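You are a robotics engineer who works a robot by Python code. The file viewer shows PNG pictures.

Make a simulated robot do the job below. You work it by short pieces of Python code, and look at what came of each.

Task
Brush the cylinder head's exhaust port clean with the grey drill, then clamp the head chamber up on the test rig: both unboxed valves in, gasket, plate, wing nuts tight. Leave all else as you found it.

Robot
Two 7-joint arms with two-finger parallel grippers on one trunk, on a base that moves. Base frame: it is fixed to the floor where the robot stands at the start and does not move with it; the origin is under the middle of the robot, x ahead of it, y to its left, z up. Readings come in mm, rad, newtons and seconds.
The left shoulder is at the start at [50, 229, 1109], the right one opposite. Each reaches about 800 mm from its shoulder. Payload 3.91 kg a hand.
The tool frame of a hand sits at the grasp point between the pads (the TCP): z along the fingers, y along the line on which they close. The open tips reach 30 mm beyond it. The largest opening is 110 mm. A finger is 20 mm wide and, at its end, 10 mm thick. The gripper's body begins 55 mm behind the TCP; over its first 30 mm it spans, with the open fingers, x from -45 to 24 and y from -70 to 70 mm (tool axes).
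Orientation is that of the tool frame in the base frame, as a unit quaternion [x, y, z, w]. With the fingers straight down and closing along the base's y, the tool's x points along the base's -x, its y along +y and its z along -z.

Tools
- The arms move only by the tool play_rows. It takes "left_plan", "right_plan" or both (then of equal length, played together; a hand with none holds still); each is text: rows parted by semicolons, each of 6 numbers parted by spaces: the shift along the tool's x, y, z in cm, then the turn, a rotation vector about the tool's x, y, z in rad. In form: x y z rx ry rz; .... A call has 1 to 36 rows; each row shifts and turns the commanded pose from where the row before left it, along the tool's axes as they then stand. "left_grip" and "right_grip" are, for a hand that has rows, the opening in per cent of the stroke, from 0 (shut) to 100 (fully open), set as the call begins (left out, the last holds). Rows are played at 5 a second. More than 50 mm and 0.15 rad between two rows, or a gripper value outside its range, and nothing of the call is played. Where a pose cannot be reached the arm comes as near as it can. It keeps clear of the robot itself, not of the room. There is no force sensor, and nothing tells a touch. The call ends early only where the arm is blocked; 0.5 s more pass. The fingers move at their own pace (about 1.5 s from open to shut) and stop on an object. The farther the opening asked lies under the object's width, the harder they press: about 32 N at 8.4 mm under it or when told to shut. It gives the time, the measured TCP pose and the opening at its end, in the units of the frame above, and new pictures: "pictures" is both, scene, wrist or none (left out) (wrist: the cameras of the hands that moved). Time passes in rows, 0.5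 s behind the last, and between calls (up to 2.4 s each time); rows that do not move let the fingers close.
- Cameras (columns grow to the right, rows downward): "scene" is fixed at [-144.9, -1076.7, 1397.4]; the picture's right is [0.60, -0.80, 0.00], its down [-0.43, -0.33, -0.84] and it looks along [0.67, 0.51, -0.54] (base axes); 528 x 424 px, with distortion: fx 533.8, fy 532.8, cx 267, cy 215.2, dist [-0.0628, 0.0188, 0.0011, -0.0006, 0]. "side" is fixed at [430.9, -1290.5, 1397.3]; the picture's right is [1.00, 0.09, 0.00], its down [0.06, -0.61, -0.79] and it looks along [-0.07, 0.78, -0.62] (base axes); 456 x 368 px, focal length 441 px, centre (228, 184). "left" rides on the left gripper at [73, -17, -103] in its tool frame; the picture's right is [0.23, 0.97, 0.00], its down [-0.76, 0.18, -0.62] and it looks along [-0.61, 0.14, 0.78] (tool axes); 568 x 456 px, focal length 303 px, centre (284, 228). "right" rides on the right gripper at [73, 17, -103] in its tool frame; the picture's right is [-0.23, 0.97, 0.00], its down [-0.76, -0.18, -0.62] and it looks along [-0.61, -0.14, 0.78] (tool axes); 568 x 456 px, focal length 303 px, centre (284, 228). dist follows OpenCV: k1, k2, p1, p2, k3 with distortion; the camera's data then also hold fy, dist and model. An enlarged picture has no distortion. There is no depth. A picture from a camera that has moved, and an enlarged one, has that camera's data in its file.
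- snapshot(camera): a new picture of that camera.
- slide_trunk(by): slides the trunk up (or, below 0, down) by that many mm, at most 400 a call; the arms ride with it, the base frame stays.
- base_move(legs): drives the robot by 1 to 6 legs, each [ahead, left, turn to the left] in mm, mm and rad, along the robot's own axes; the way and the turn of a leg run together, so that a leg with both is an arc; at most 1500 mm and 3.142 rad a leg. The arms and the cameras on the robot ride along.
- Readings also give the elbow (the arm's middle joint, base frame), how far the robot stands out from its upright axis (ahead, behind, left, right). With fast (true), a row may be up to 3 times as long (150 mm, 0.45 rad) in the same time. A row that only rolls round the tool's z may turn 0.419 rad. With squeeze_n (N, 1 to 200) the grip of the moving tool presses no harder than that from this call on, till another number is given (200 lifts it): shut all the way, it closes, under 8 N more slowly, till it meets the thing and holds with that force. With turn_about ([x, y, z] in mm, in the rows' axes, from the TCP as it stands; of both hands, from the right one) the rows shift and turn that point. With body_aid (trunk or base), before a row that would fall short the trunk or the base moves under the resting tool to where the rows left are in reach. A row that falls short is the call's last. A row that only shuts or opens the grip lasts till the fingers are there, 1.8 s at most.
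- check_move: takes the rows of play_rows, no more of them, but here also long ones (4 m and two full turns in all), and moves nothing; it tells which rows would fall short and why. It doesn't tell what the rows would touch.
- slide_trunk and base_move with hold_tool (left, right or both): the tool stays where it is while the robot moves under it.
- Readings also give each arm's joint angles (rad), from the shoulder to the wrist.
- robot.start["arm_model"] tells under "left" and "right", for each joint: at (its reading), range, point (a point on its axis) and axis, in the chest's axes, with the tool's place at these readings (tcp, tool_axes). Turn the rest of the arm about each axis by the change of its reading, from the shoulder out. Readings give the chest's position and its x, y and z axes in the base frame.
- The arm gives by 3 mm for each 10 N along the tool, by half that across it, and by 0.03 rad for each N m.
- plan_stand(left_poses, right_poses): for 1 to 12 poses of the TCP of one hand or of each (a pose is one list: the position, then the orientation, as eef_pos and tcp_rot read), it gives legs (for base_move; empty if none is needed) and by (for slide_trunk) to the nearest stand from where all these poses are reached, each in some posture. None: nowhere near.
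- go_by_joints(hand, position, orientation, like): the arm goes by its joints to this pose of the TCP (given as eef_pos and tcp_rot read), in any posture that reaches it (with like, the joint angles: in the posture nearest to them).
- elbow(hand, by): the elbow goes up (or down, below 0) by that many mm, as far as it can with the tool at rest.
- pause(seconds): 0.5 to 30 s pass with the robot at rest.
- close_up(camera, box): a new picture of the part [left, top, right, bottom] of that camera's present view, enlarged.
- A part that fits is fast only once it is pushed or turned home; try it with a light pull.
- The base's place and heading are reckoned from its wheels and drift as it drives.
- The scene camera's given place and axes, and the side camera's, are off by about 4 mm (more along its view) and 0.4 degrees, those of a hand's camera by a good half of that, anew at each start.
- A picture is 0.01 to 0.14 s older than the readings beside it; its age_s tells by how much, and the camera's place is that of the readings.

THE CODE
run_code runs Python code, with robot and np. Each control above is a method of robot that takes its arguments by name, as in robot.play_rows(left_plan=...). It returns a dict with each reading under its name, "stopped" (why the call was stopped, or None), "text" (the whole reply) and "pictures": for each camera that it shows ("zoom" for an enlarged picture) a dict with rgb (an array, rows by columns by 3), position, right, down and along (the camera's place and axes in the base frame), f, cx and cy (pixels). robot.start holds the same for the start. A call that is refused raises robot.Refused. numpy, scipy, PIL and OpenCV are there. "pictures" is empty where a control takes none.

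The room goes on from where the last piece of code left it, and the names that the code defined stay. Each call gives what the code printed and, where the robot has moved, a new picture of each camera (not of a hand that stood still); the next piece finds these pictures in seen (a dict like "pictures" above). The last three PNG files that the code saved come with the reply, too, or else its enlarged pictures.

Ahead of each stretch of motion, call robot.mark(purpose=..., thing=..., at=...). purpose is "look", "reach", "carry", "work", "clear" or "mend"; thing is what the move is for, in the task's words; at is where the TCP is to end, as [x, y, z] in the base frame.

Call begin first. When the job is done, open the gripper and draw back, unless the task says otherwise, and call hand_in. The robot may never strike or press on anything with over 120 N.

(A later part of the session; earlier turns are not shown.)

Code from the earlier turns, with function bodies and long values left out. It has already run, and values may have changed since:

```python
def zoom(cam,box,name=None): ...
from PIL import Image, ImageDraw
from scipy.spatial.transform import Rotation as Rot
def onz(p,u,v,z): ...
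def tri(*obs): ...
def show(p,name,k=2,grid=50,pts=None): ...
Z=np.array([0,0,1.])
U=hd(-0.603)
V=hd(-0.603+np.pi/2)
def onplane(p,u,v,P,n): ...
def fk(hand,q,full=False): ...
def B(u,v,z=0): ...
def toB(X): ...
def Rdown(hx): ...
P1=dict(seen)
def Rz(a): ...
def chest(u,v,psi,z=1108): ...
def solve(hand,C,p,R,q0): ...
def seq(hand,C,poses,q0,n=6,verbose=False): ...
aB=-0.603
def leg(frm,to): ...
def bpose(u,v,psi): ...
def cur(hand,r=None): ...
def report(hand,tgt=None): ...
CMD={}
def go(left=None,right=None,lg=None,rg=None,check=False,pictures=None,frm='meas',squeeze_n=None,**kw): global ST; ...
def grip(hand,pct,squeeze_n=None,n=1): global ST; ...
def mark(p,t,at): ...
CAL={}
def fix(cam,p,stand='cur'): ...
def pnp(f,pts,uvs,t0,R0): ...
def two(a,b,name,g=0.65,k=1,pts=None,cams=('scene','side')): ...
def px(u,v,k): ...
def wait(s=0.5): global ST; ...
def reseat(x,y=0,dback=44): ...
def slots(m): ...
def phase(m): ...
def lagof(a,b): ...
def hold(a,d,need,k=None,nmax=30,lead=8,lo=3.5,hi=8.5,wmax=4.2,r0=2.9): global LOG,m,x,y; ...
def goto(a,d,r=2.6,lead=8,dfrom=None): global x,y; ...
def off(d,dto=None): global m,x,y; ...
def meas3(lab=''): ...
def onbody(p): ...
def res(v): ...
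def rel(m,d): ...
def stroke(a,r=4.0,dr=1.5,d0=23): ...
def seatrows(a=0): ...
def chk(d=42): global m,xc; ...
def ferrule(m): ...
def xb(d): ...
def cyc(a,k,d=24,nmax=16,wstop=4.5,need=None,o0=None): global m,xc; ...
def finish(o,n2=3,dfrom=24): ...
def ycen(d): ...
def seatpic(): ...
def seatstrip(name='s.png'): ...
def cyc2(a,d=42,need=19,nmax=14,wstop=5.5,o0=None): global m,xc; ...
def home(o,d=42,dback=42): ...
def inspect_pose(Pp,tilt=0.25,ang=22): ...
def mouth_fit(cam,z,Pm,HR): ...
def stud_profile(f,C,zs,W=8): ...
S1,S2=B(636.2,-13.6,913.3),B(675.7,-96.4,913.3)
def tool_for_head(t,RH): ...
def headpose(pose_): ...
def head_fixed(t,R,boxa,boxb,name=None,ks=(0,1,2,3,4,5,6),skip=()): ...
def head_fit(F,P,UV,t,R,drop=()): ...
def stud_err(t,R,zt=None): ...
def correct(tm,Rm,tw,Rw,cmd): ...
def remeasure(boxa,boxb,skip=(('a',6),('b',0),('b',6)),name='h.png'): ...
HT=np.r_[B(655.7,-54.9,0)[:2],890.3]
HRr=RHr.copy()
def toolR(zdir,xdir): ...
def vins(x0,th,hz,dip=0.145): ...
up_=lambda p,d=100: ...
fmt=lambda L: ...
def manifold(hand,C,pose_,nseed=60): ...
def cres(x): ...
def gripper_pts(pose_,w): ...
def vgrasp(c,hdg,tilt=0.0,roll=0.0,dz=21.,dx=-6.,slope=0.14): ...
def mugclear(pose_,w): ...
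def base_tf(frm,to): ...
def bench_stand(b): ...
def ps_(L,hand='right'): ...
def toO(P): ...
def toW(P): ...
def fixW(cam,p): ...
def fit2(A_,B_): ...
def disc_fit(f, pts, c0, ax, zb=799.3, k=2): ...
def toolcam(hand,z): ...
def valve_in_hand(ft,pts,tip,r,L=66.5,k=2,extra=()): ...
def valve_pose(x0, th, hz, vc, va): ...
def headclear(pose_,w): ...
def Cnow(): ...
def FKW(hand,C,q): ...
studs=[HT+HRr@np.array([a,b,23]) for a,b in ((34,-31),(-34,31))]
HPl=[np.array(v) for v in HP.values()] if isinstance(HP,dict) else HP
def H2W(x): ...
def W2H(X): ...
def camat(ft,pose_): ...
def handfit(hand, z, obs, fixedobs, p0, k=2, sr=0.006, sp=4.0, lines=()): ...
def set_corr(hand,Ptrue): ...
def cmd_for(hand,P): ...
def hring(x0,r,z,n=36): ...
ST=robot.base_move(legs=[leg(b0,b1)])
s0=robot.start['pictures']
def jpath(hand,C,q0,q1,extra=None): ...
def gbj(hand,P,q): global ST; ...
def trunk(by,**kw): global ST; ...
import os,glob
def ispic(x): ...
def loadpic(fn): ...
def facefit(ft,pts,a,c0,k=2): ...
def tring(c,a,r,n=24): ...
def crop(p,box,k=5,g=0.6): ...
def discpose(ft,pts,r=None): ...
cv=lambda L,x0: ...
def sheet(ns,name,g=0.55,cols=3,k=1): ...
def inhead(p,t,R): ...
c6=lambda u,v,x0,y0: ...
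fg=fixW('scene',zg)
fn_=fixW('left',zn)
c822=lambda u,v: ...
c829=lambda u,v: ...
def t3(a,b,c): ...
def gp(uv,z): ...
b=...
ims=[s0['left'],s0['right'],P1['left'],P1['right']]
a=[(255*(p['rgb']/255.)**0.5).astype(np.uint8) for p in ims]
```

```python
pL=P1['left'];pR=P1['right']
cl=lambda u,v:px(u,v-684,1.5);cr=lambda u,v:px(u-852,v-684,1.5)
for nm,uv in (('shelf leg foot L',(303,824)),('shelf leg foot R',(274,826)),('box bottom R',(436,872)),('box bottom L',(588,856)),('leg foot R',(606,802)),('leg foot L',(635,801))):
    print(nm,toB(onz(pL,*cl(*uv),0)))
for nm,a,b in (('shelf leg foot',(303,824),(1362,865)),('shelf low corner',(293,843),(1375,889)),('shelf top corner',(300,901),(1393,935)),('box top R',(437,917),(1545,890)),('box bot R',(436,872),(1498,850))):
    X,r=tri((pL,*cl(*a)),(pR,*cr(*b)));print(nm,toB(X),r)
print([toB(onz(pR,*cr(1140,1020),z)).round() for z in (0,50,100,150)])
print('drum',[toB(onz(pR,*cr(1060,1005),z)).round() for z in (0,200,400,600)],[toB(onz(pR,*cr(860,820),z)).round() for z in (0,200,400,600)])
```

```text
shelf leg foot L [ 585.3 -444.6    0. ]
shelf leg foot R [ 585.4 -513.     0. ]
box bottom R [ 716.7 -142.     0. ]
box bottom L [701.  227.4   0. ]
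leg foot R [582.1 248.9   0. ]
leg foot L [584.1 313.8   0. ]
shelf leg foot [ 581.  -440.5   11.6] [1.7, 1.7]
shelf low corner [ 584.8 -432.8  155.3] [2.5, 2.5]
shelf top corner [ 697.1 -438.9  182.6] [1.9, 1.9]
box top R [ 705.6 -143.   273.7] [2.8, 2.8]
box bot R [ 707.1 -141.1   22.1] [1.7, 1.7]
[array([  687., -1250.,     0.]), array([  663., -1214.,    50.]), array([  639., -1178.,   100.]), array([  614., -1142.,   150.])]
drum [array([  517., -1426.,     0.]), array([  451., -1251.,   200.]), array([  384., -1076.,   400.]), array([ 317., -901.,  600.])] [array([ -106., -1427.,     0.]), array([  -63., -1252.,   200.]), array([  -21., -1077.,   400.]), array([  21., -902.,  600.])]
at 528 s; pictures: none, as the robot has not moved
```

```python
sS,sD=s0['scene'],s0['side']
X,r=tri((sS,*px(65,778,2)),(sD,*px(1388-1056,408,2)));print('knee',X,r)
for y in (-150,-170,-190,-210):
    print(y,[onplane(sD,*px(u-1056,v,2),np.array([0,y,0.]),np.array([0,1.,0])).round().tolist() for u,v in ((1222,232),(1270,215),(1310,290),(1355,290),(1388,408))])
print('left knee',[onplane(sD,*px(1440-1056,305,2),np.array([0,y,0.]),np.array([0,1.,0])).round().tolist() for y in (40,60,80)])
za=zoom('scene',[0,200,280,424]);zb=zoom('side',[0,80,280,306]);two(za,zb,'a.png',g=0.5,k=2)
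```

```text
knee [ 137.9 -247.3  489.6] [3.8, 3.8]
-150 [[-118.0, -150.0, 734.0], [-37.0, -150.0, 767.0], [5.0, -150.0, 637.0], [77.0, -150.0, 641.0], [109.0, -150.0, 400.0]]
-170 [[-108.0, -170.0, 746.0], [-29.0, -170.0, 778.0], [12.0, -170.0, 650.0], [84.0, -170.0, 654.0], [114.0, -170.0, 417.0]]
-190 [[-99.0, -190.0, 757.0], [-21.0, -190.0, 789.0], [20.0, -190.0, 663.0], [90.0, -190.0, 667.0], [120.0, -190.0, 435.0]]
-210 [[-89.0, -210.0, 769.0], [-13.0, -210.0, 800.0], [27.0, -210.0, 677.0], [96.0, -210.0, 681.0], [126.0, -210.0, 452.0]]
left knee [[175.0, 40.0, 491.0], [171.0, 60.0, 478.0], [167.0, 80.0, 464.0]]
at 528 s; pictures: a.png
```

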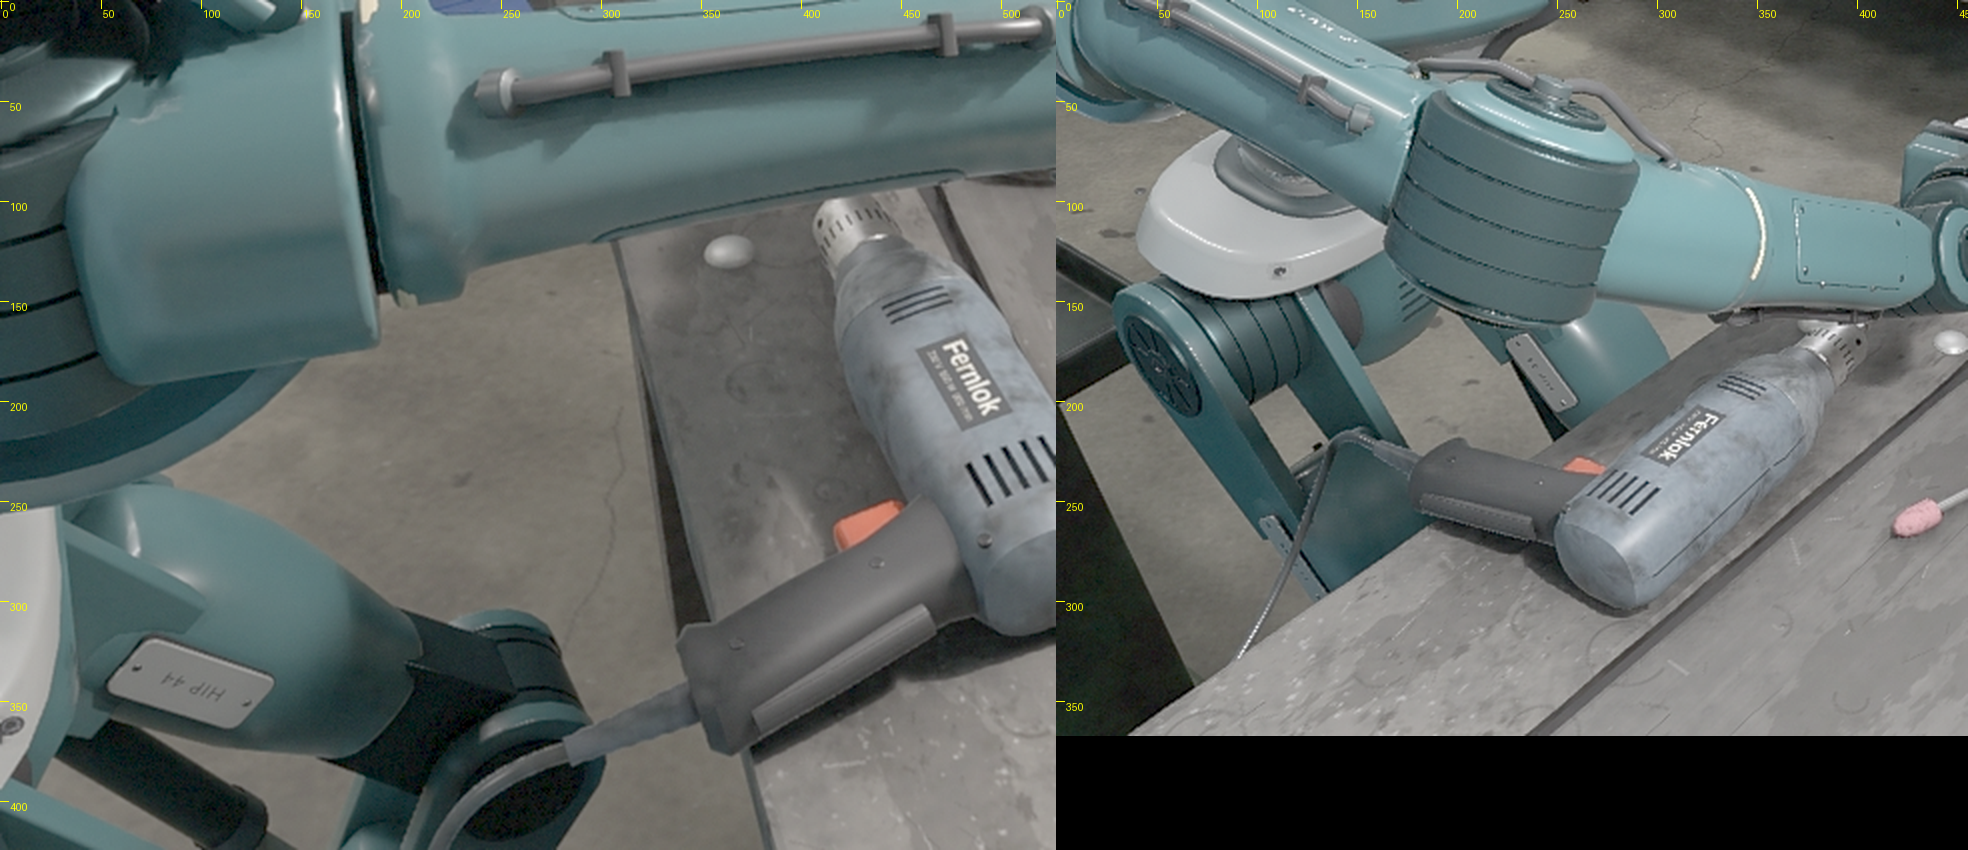

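```python
print('home',[ (h,np.array(robot.start[h+'_eef_pos']).round(),robot.start[h+'_joint angles'],np.array(robot.start[h+'_elbow']).round()) for h in('left','right')])
GC=B(1005,168,812.5);PC=B(1050,70,817);N2=B(1138.5,92,807);N1=B(728.8,147.8,799.3);gy=0.425
def leanpose(c,hx,lam,dz):
    # tool x heading hx (bench); fingers lean away from the camera side by lam; c is dz along the fingers
    R=Rdown(aB+hx)@Rot.from_rotvec([0,-lam,0]).as_matrix();return c-R[:,2]*dz,R
qL=np.array(ST['left_joint angles'])
for st_ in ((335,-50,-0.25),(345,-50,-0.25),(345,-50,-0.35),(345,-20,-0.35),(350,-60,-0.15)):
  for cz in (1110,):
    C2=chest(*st_,cz);sh=C2[0]+C2[1]@np.array([50,229,0]);print(st_,cz,'shoulder',toB(sh).round())
    D=lambda g:'%.0f'%np.linalg.norm(g[0]-190*g[1][:,2]-sh)
    print('  gasket',[D(leanpose(GC,gy+np.pi,l,27)) for l in (0,.1)],'plate',[D(leanpose(PC,gy+np.pi,l,26)) for l in (0,.1,.2,.3)],'nut2',[D(leanpose(N2+14*Z,1.065+np.pi/2,l,22)) for l in (.4,.5,.6,.7)])
    g=leanpose(GC,gy+np.pi,0,27);pl_=leanpose(HT+Z,-0.386+np.pi,0,27)
    print('  ',fmt(seq('left',C2,[up_(g,110),g,up_(g,110),up_(pl_,40),pl_],qL)))
    for S in (S1,S2):
        s=np.array([S[0],S[1],935.]);
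        q,e=solve('left',C2,s,Rdown(aB+2.0),qL);print('   screw',q.round(2).tolist(),round(e,1),toB(C2[0]+C2[1]@fk('left',q,True)[2][3]).round())
```

```text
home [('left', array([ 416.,  -27., 1015.]), [1.716, 0.175, -1.438, 1.587, 1.717, -1.724, 1.433], array([ 354.,  262., 1156.])), ('right', array([ 324., -385., 1041.]), [1.037, 1.454, -0.564, 2.094, -1.374, 2.011, -2.487], array([ 100., -536., 1102.]))]
(335, -50, -0.25) 1110 shoulder [ 440.  160. 1110.]
  gasket ['571', '551'] plate ['621', '603', '586', '570'] nut2 ['634', '618', '605', '593']
   0/0.34 0/0.54 0/0.34 0/0.29 0/0.28
   screw [1.53, 0.68, -1.47, 2.39, 1.6, -1.65, 0.81] 0.0 [ 730.  271. 1102.]
   screw [1.53, 0.43, -1.48, 2.06, 1.57, -1.65, 0.74] 0.0 [ 749.  194. 1100.]
(345, -50, -0.25) 1110 shoulder [ 450.  160. 1110.]
  gasket ['561', '541'] plate ['611', '594', '577', '561'] nut2 ['624', '609', '595', '583']
   0/0.33 0/0.54 0/0.33 0/0.26 0/0.26
   screw [1.53, 0.67, -1.47, 2.41, 1.61, -1.64, 0.85] 0.0 [ 741.  267. 1102.]
   screw [1.53, 0.42, -1.48, 2.09, 1.58, -1.65, 0.78] 0.0 [ 759.  191. 1100.]
(345, -50, -0.35) 1110 shoulder [ 470.  148. 1110.]
  gasket ['541', '521'] plate ['590', '572', '555', '539'] nut2 ['603', '588', '575', '563']
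   0/0.33 0/0.56 0/0.33 0/0.18 0/0.17
   screw [1.54, 0.78, -1.47, 2.49, 1.62, -1.64, 0.92] 0.3 [ 761.  259. 1104.]
   screw [1.53, 0.53, -1.48, 2.17, 1.58, -1.65, 0.85] 0.0 [ 779.  185. 1100.]
(345, -20, -0.35) 1110 shoulder [ 470.  178. 1110.]
  gasket ['541', '522'] plate ['594', '577', '561', '545'] nut2 ['605', '589', '575', '563']
   0/0.33 0/0.55 0/0.33 0/0.27 0/0.26
   screw [1.53, 0.66, -1.47, 2.42, 1.61, -1.64, 0.96] 0.0 [ 772.  254. 1102.]
   screw [1.53, 0.43, -1.48, 2.08, 1.58, -1.65, 0.85] 0.0 [ 781.  184. 1100.]
(350, -60, -0.15) 1110 shoulder [ 434.  159. 1110.]
  gasket ['577', '558'] plate ['627', '610', '593', '577'] nut2 ['640', '625', '611', '599']
   0/0.34 0/0.54 0/0.34 0/0.31 0/0.30
   screw [1.53, 0.59, -1.47, 2.37, 1.6, -1.65, 0.79] 0.0 [ 722.  273. 1102.]
   screw [1.53, 0.33, -1.49, 2.05, 1.57, -1.65, 0.72] 0.0 [ 742.  196. 1100.]
at 528 s; pictures: none, as the robot has not moved
```

```python
sc=fixW('scene',seen['scene']);f822=fixW('right',loadpic('pics/822_right.png'));f872=fixW('right',loadpic('pics/870_right.png')) if os.path.exists('pics/870_right.png') else None
print([os.path.basename(x) for x in sorted(glob.glob('pics/*right.png'))[-6:]])
sc['rgb']=(255*(seen['scene']['rgb']/255.)**0.6).astype(np.uint8)
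zc=zoom('scene',[150,0,400,160]);fc=fixW('scene',zc);fc['rgb']=(255*(zc['rgb']/255.)**0.6).astype(np.uint8);show(fc,'a.png',k=2)
print('bench left edge',[toB(onz(fg,*px(*uv,2),799.3)).round() for uv in ((0,157),(232,129),(727,68))],'wall',toB(onz(fg,*px(1050,305,2),799.3)).round())
```

```text
['865_right.png', '870_right.png', '873_right.png', '876_right.png', '880_right.png', '884_right.png']
bench left edge [array([983., 356., 799.]), array([1063.,  353.,  799.]), array([1242.,  349.,  799.])] wall [1246.  147.  799.]
at 528 s; pictures: a.png
```

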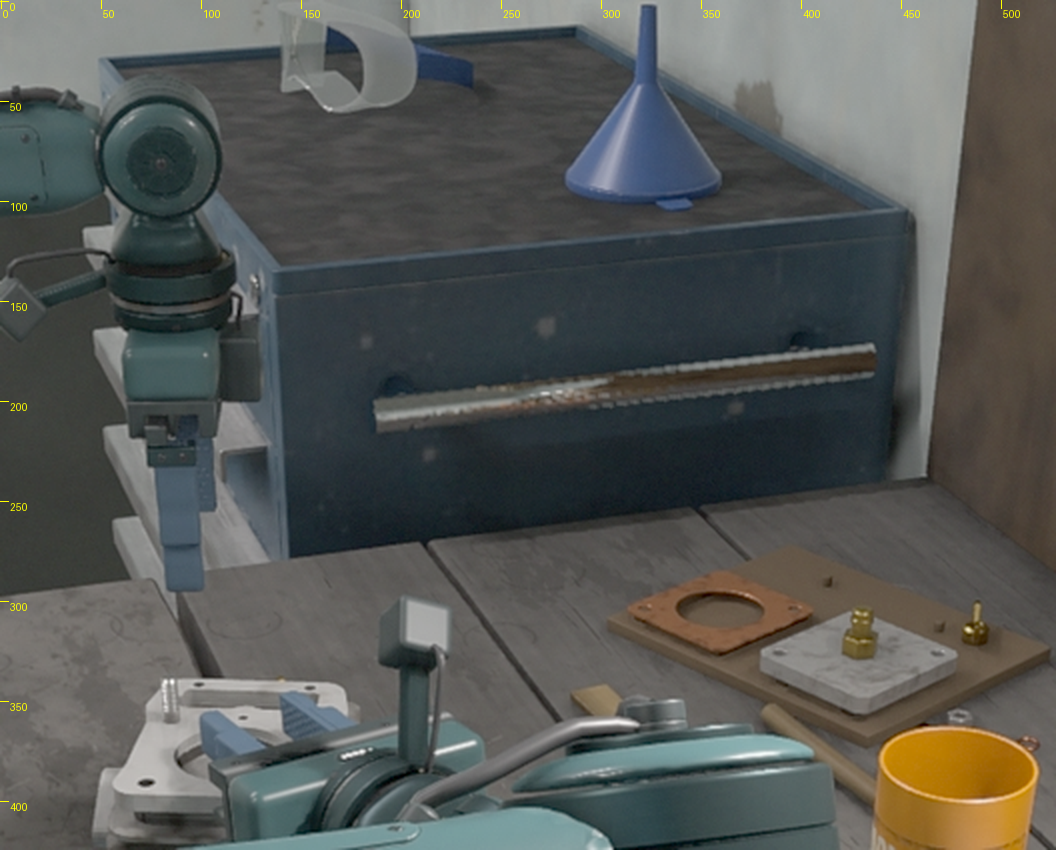

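```python
print('chest corner',[toB(onplane(fc,*px(272,268,2),B(0,vv,0),V)).round() for vv in (380,400,430)],'handle',[toB(onplane(fc,*px(378,415,2),B(0,vv,0),V)).round() for vv in (340,360,390)])
b0=ST['robot x, y, heading'];b1=bpose(342,-35,-0.33);fw,bw=base_tf(b0,b1)
C=(np.array(ST['chest position']),Rz(b0[2]))
ghov=toO(leanpose(GC+95*Z,gy+np.pi,0,27));ghov=(ghov[0]-12*U,ghov[1]);lpre=bw(ghov);print(toB(lpre[0]))
print(fmt(seq('left',C,[lpre],ST['left_joint angles'],verbose=True)))
ql,e=solve('left',C,lpre[0],lpre[1],np.array(ST['left_joint angles']));el=C[0]+C[1]@fk('left',ql,True)[2][3]
for t in (0.25,0.5,0.75,1):
    f_,_=base_tf(b0,np.array(b0)+(np.array(b1)-b0)*t);print(t,toB(f_(lpre)[0]).round(),toB(f_((el,np.eye(3)))[0]).round())
rl=(CMD['right'][0]+90*Z-30*CMD['right'][1][:,2],CMD['right'][1])
q0,e=solve('right',C,rl[0],rl[1],np.array(ST['right_joint angles']))
pk=(np.array([b0[0],b0[1],0])+Rz(b0[2])@np.array([250,-450,1000.]),Rdown(b0[2]+0.3))
qp,e=solve('right',C,pk[0],pk[1],np.array([1.3,1.3,-1.3,2.1,-1.6,1.7,.5]));print(qp.round(2).tolist(),e)
jpath('right',C,q0,qp)
```

```text
chest corner [array([784., 380., 984.]), array([789., 400., 978.]), array([795., 430., 968.])] handle [array([838., 340., 897.]), array([844., 360., 889.]), array([852., 390., 877.])]
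[791.  158.6 934.5]
left [ 1.52  0.93 -1.43  1.2   1.51 -1.65  1.02] err 0.0 elbow [ 491.9  179.8 1102.6]
0/0.36
0.25 [852. 169. 935.] [ 558.  224. 1103.]
0.5 [907. 174. 935.] [ 620.  262. 1103.]
0.75 [954. 175. 935.] [ 679.  295. 1103.]
1 [993. 173. 935.] [ 733.  322. 1103.]
[1.49, 1.92, -1.21, 2.23, -1.37, 1.78, 0.04] 0.0014174989879170866
0.0 tcp [ 680. -109. 1005.] tips [ 674.  -79. 1002.] wrist [ 718. -294. 1026.] elb [ 682. -560. 1162.] 
0.1 tcp [ 740. -148. 1010.] tips [ 741. -119. 1005.] wrist [ 735. -335. 1044.] elb [ 676. -610. 1153.] 
0.2 tcp [ 790. -204. 1010.] tips [ 796. -176. 1001.] wrist [ 747. -381. 1062.] elb [ 661. -658. 1143.] 
0.3 tcp [ 824. -270. 1005.] tips [ 835. -245.  993.] wrist [ 754. -431. 1078.] elb [ 637. -703. 1134.] 
0.4 tcp [ 841. -344.  997.] tips [ 854. -322.  982.] wrist [ 753. -482. 1094.] elb [ 607. -743. 1125.] 
0.5 tcp [ 839. -421.  989.] tips [ 854. -403.  970.] wrist [ 745. -534. 1110.] elb [ 570. -778. 1119.] 
0.6 tcp [ 819. -497.  983.] tips [ 833. -483.  960.] wrist [ 729. -585. 1125.] elb [ 527. -807. 1115.] 
0.7 tcp [ 783. -568.  979.] tips [ 795. -558.  953.] wrist [ 705. -631. 1141.] elb [ 480. -828. 1113.] 
0.8 tcp [ 732. -632.  980.] tips [ 741. -626.  952.] wrist [ 674. -671. 1156.] elb [ 430. -841. 1114.] 
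0.9 tcp [ 669. -686.  986.] tips [ 674. -683.  957.] wrist [ 638. -704. 1173.] elb [ 378. -845. 1118.] 
1.0 tcp [ 598. -729. 1000.] tips [ 598. -729.  970.] wrist [ 598. -729. 1190.] elb [ 327. -841. 1125.]
at 528 s; pictures: none, as the robot has not moved
```

```python
pk=(np.array([b0[0],b0[1],0])+Rz(b0[2])@np.array([270,-425,1000.]),Rdown(b0[2]+0.3))
qp,e=solve('right',C,pk[0],pk[1],qp)
mark('clear','exhaust valve',pk[0])
go(right=[(CMD['right'][0]+35*Z,CMD['right'][1]),rl],left=[lpre],lg=88,frm='cmd',vmax=40,wmax=0.145,blend=15)
gbj('right',pk,qp)
mark('reach','gasket',ghov[0])
b0=ST['robot x, y, heading']
ST=robot.base_move(legs=[leg(b0,b1)]);print(ST['stopped'],bench_stand(ST['robot x, y, heading']),ST['stands out'],ST['chest position'])
for h in('left','right'): CMD[h]=cur(h);report(h)
```

```text
rows 10 t 530.1 stopped: None chest z 1110.7
left B[791.8 159.2 933.1] w=97.1 q=[ 1.48  0.93 -1.38  1.19  1.48 -1.67  1.01] elb=[ 492.1  178.6 1096. ] errB=[ 0.8  0.6 -1.4] rot(mrad,B)=[-2.8  0.1  1.3]
right B[ 681.1 -108.8 1005.3] w=30.0 q=[ 1.77  0.25 -2.09  1.72 -2.08 -0.45  0.57] elb=[ 684.9 -561.3 1161. ] errB=[ 1.4 -0.2  0. ] rot(mrad,B)=[2.9 4.1 0.7]
None 533.7 [67.1, -428.8, 1121.5]
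right B[ 614.2 -701.2  999. ] w=30.0 q=[ 1.59  1.81 -1.33  2.26 -1.41  1.78  0.16] elb=[ 358.2 -844.5 1124.6] errB=[-0.5  0.2 -1. ] rot(mrad,B)=[-1.7 -1.  -0.2]
stopped in leg 1: the robot was blocked (the scanner: something stands in the base's way); the commanded pose is now the measured one (np.float64(341.4583772551292), np.float64(-59.3143035219485), -0.30700000000000005) [601.0, 295.0, 529.0, 596.0] [245.8, -241.0, 1120.6]
left B[983.4 164.  934.6] w=97.1 q=[ 1.46  0.93 -1.36  1.19  1.47 -1.65  1.01] elb=[ 722.9  306.6 1101.1]
right B[ 464.  -542.2  999.1] w=30.0 q=[ 1.59  1.81 -1.33  2.26 -1.41  1.78  0.16] elb=[ 170.9 -567.3 1125.4]
at 541 s; pictures: scene, right, left, side
```

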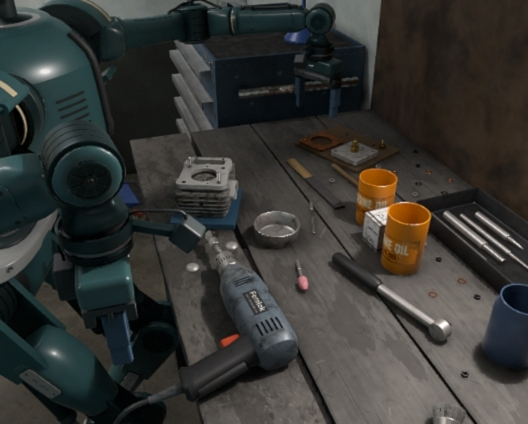

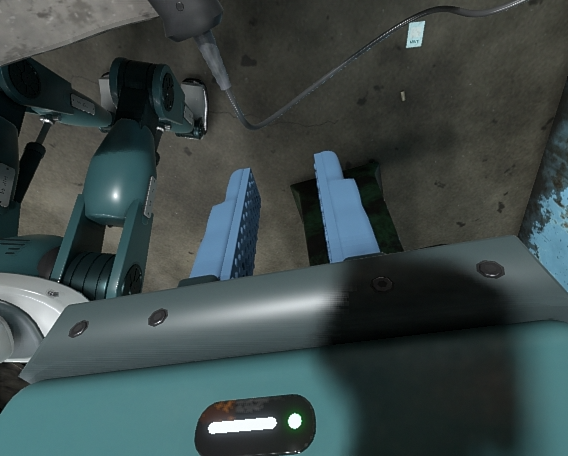

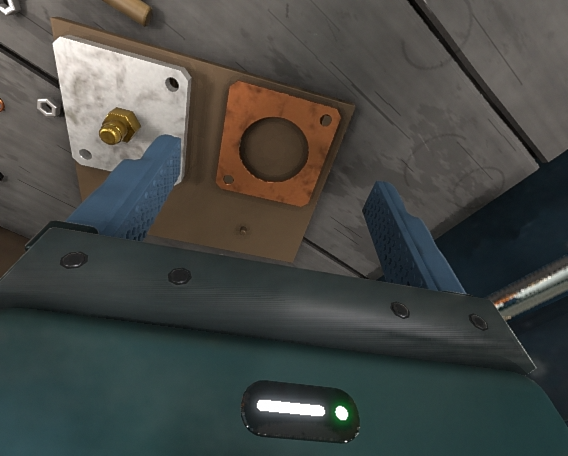

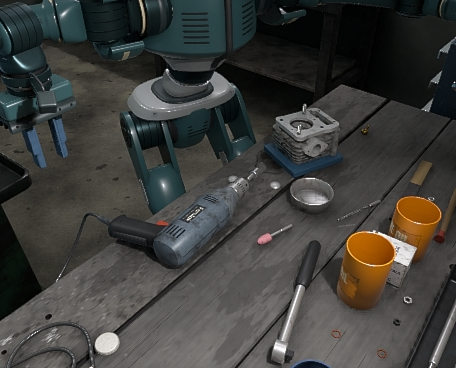

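```python
zG=zoom('left',[195,65,365,215]);zP=zoom('left',[25,20,225,195])
fG=fix('left',zG);fP=fix('left',zP)
for f_,z_,nm in ((fG,zG,'a.png'),(fP,zP,'b.png')):
    q=dict(f_);q['rgb']=(255*(z_['rgb']/255.)**0.8).astype(np.uint8);show(q,nm,k=2)
zs=zoom('side',[268,95,338,152]);zc=zoom('scene',[165,148,245,212])
two(zc,zs,'c.png',k=2,g=0.7,pts=hring(13.3,10.0,-9.5,12)+hring(-12.3,11.5,-9.7,12)+studs)
```

```text
at 541 s; pictures: a.png, b.png, c.png
```

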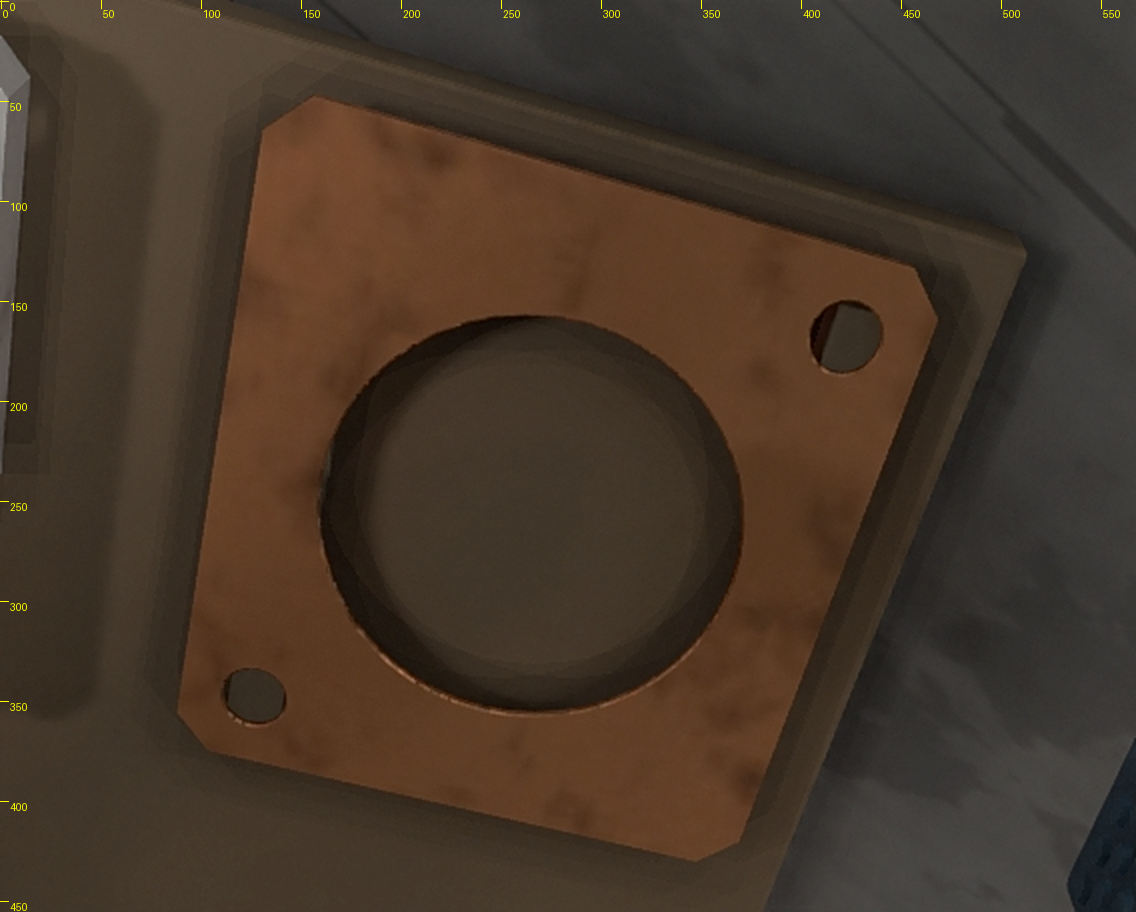

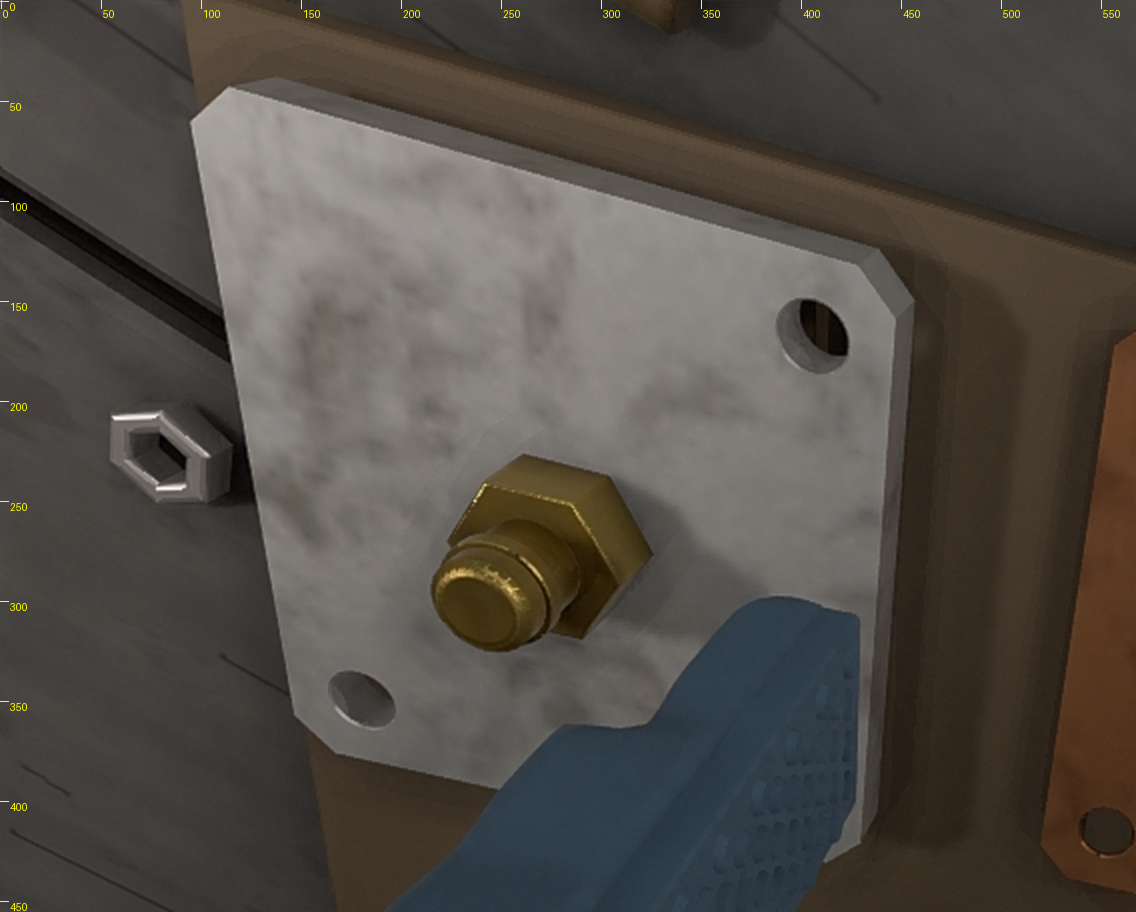

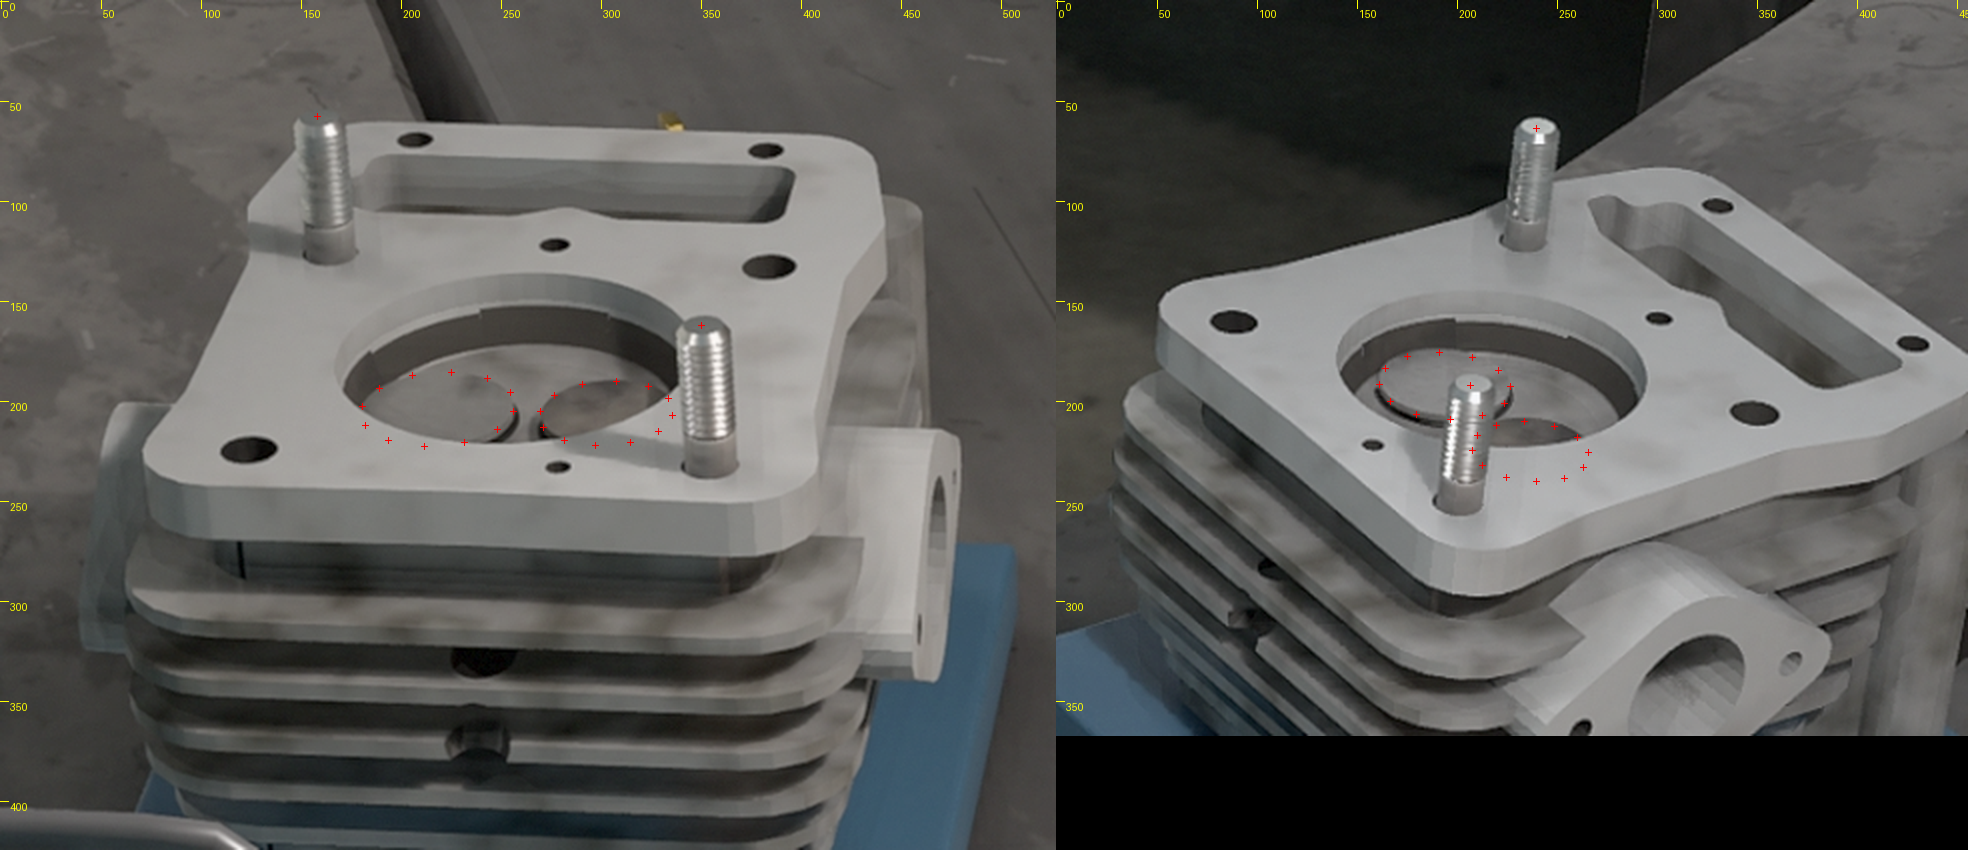

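```python
from scipy.optimize import brentq
DH=np.hypot(68,62)
def sheetfit(f,h1,h2,outline):
    z=brentq(lambda z:np.linalg.norm(onz(f,*px(*h1,2),z)-onz(f,*px(*h2,2),z))-DH,780,860)
    a,b=onz(f,*px(*h1,2),z),onz(f,*px(*h2,2),z);c=(a+b)/2;yaw=np.arctan2((b-a)[1],(b-a)[0])+np.arctan2(62,68)
    print('z %.1f'%z,toB(c),'yaw %.3f'%(yaw-aB),[(Rz(yaw).T@(onz(f,*px(*uv,2),z)-c))[:2].round(1).tolist() for uv in outline])
    return c,yaw
Gc,Gy=sheetfit(fG,(846,337),(254,696),[(315,97),(262,131),(178,712),(209,750),(695,861),(739,841),(937,320),(916,268),(810,337),(883,337),(321,510),(743,520)])
Pc,Py=sheetfit(fP,(812,336),(362,700),[(230,87),(191,122),(294,714),(336,754),(860,843),(895,320),(858,265),(776,330),(848,342),(523,454),(611,476),(653,554),(582,639)])
print('plate thickness',[ (zz,(Rz(Py).T@(onz(fP,*px(878,249,2),zz)-Pc))[:2].round(1).tolist(),(Rz(Py).T@(onz(fP,*px(914,300,2),zz)-Pc))[:2].round(1).tolist()) for zz in Pc[2]-np.array([8,10,12])])
print('nipple',[ (hh,(Rz(Py).T@(onz(fP,*px(483,610,2),Pc[2]+hh)-Pc))[:2].round(1).tolist()) for hh in (26,30,34)])
print('board corner',[toB(onz(fG,*px(1027,255,2),zz)) for zz in (805,807)])
```

```text
z 813.8 [1007.   177.   813.8] yaw 0.414 [[-43.7, -35.9], [-38.6, -41.1], [39.3, -40.8], [44.2, -35.8], [44.3, 35.9], [39.2, 41.1], [-38.8, 40.9], [-43.9, 36.2], [-32.9, 26.8], [-35.2, 35.3], [4.7, -26.8], [-8.3, 26.2]]
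z 822.2 [1052.5   78.5  822.2] yaw 0.416 [[-43.9, -35.7], [-38.9, -40.8], [39.0, -41.0], [44.3, -35.9], [39.3, 41.0], [-38.7, 41.1], [-43.9, 36.2], [-33.5, 26.6], [-34.5, 35.5], [-9.1, -5.6], [-9.1, 5.6], [0.4, 10.8], [15.8, 0.7]]
plate thickness [(np.float64(814.2369629164849), [-44.3, 36.6], [-39.4, 41.5]), (np.float64(812.2369629164849), [-43.8, 36.1], [-38.9, 41.0]), (np.float64(810.2369629164849), [-43.3, 35.6], [-38.3, 40.6])]
nipple [(26, [1.0, -0.2]), (30, [-1.1, 1.7]), (34, [-3.3, 3.6])]
board corner [array([943.7, 204.8, 805. ]), array([943.6, 204. , 807. ])]
at 541 s; pictures: none, as the robot has not moved
```

```python
gG=(np.array([Gc[0],Gc[1],839.6]),Rdown(Gy+np.pi))
mark('reach','gasket',gG[0])
go(left=[up_(gG,30),gG],frm='cmd',vmax=28,blend=15)
zG2=zoom('left',[140,30,430,270]);ft=toolcam('left',zG2);ft['rgb']=(255*(zG2['rgb']/255.)**0.7).astype(np.uint8)
GO=[[-44,-36],[-39,-41],[39,-41],[44,-36],[44,36],[39,41],[-39,41],[-44,36],[-34,31],[34,-31]]
show(ft,'a.png',k=2,pts=[gG[1].T@(Gc+Rz(Gy)@np.array([x,y,0])-gG[0]) for x,y in GO])
```

```text
rows 5 t 542.0 stopped: None chest z 1113.5
left B[1007.1  177.3  839.7] w=97.1 q=[ 1.31  0.84 -1.38  0.97  1.42 -1.48  0.86] elb=[ 727.2  283.5 1059.1] errB=[0.1 0.4 0.1] rot(mrad,B)=[5.2 2.9 6.3]
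at 542 s; pictures: scene, left, side, a.png
```

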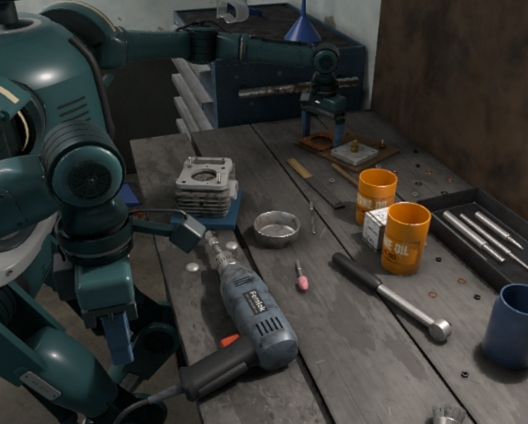

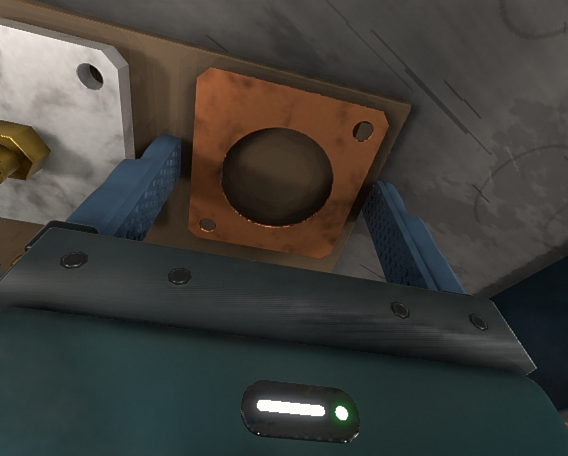

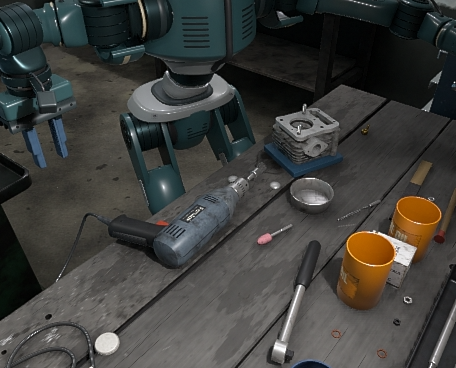

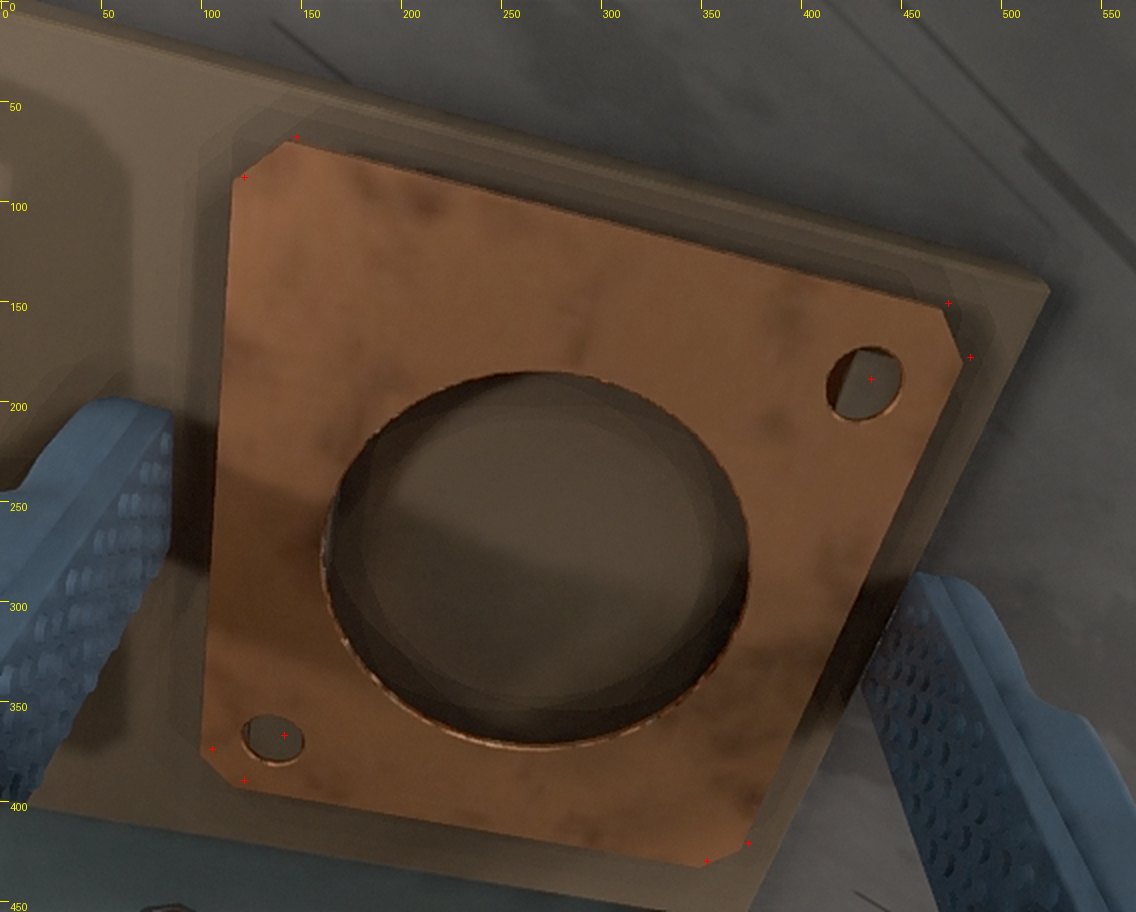

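```python
def sheet_in_hand(ft,obs,t0,R0):
    t,R,e=pnp(ft,[[x,y,0] for (x,y),uv in obs],[px(*uv,2) for xy,uv in obs],t0,R0)
    print('centre',t.round(2).tolist(),'rot mrad',(1000*Rot.from_matrix(R@R0.T).as_rotvec()).round(1).tolist(),'rms %.2f'%e);return t,R
RG0=gG[1].T@Rz(Gy)
obs=[((-44,-36),(288,141)),((-39,-41),(233,181)),((39,-41),(202,754)),((44,-36),(235,786)),((44,36),(701,866)),((39,41),(741,850)),((-39,41),(963,363)),((-44,36),(941,309)),((-34,31),(865,383)),((34,-31),(273,739))]
sheet_in_hand(ft,obs,np.array([0,0,26.]),RG0)
grip('left',0,squeeze_n=14)
zG2=zoom('left',[140,30,430,270]);ft=toolcam('left',zG2);ft['rgb']=(255*(zG2['rgb']/255.)**0.7).astype(np.uint8)
show(ft,'a.png',k=2,pts=[np.array([0,0,26.])+RG0@np.array([x,y,0]) for x,y in GO])
```

```text
centre [-0.43, -0.93, 24.84] rot mrad [3.1, -2.6, 3.9] rms 0.38
stopped: None
left B[1007.1  177.6  839.8] w=81.7 q=[ 1.31  0.84 -1.38  0.98  1.42 -1.48  0.86] elb=[ 727.2  283.5 1059.1] errB=[0.1 0.6 0.2] rot(mrad,B)=[5.2 2.9 6.3]
at 543 s; pictures: scene, left, side, a.png
```

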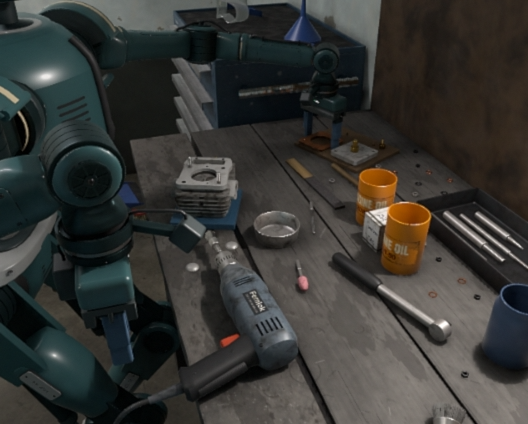

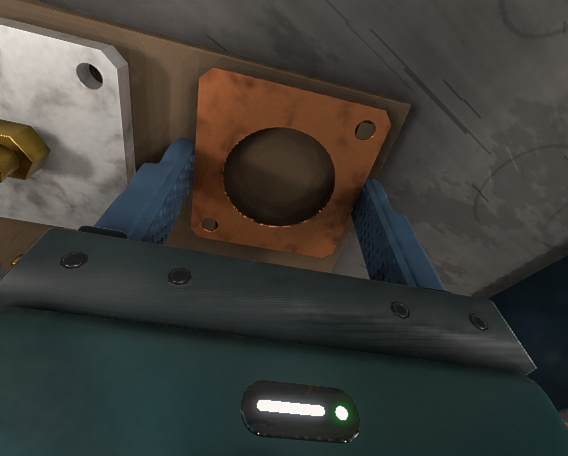

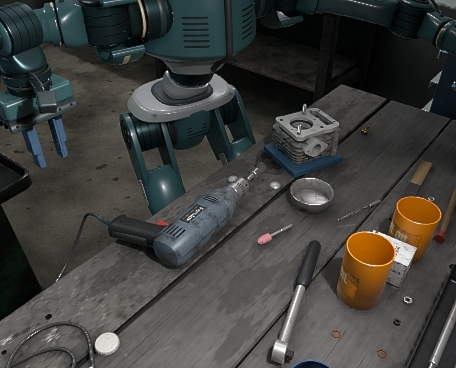

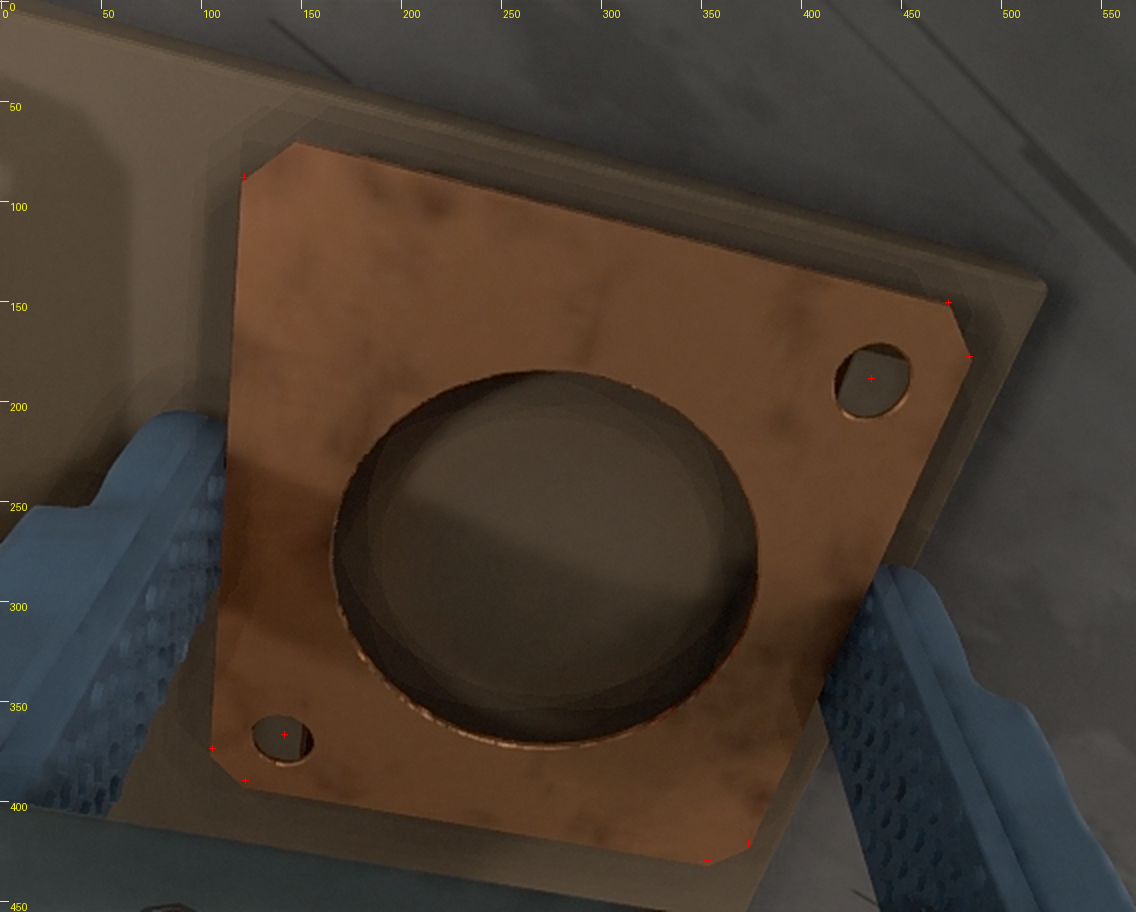

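```python
obs=[((-44,-36),(296,141)),((-39,-41),(242,181)),((39,-41),(211,754)),((44,-36),(244,786)),((44,36),(709,864)),((39,41),(749,848)),((-39,41),(971,360)),((-44,36),(949,305)),((-34,31),(872,380)),((34,-31),(283,739))]
tG,RG=sheet_in_hand(ft,obs,np.array([0,0,25.]),RG0)
RG=Rot.from_rotvec([0,0,Rot.from_matrix(RG@RG0.T).as_rotvec()[2]]).as_matrix()@RG0
OD=[np.eye(3),1.5*U+5*V]
def sheet_pose(t,R,hz): Rt=HRr@R.T;return HT+hz*Z-Rt@t,Rt
Pn=sheet_pose(tG,RG,42);t1=toO(Pn);c0=CMD['left']
W_=[up_(c0,55),(c0[0]+0.35*(t1[0]-c0[0])*[1,1,0]+115*Z,Rz(-0.28)@c0[1]),(t1[0]+15*Z+40*U+25*V,Rz(0.08)@t1[1]),t1]
go(left=W_+[toO(sheet_pose(tG,RG,6))],frm='cmd',check=True)
```

```text
centre [-0.14, 0.08, 25.13] rot mrad [2.5, -3.6, -1.4] rms 0.28
14 rows: every row is in reach
at 543 s; pictures: scene, side
```

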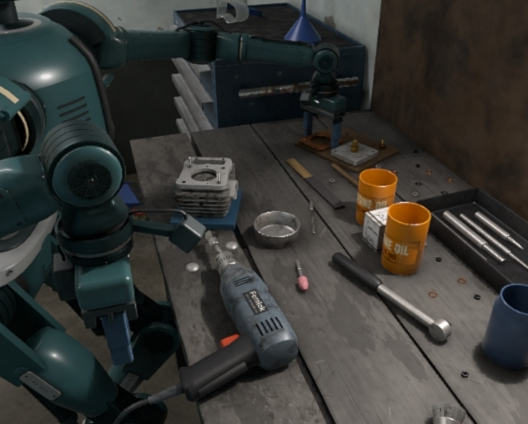

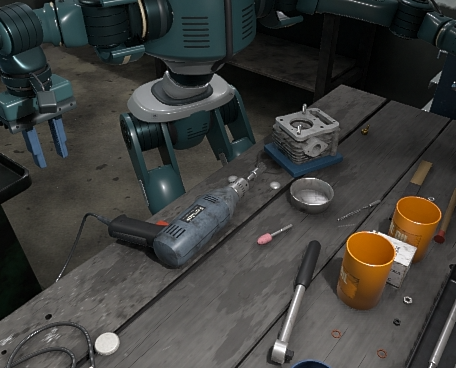

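```python
Pn=sheet_pose(tG,RG,34);t1=toO(Pn)
W_=[up_(c0,55),(c0[0]+0.35*(t1[0]-c0[0])*[1,1,0]+115*Z,Rz(-0.28)@c0[1]),(t1[0]+20*Z+40*U+25*V,Rz(0.08)@t1[1]),t1]
mark('carry','gasket',t1[0])
go(left=W_,frm='cmd',vmax=40)
zG2=zoom('left',[140,30,430,270]);ft=toolcam('left',zG2);ft['rgb']=(255*(zG2['rgb']/255.)**0.7).astype(np.uint8)
show(camat(ft,Pn),'a.png',k=2,pts=[Pn[0]+Pn[1]@(tG+RG@np.array([x,y,0])) for x,y in GO]+studs+[H2W(h) for h in HPl])
zs=zoom('side',[268,85,338,142]);zc=zoom('scene',[165,135,245,199])
two(zc,zs,'c.png',k=2,g=0.7,pts=[Pn[0]+Pn[1]@(tG+RG@np.array([x,y,0])) for x,y in GO]+studs)
```

```text
rows 14 t 546.6 stopped: None chest z 1112.8
left B[657.9 -48.6 950.2] w=81.7 q=[ 1.48  0.66 -1.37  2.33  1.61 -1.73  1.59] elb=[ 753.6  229.4 1094.8] errB=[0.8 1.3 0.8] rot(mrad,B)=[ 0.4 -4.   5.3]
at 547 s; pictures: scene, left, side, a.png, c.png
```

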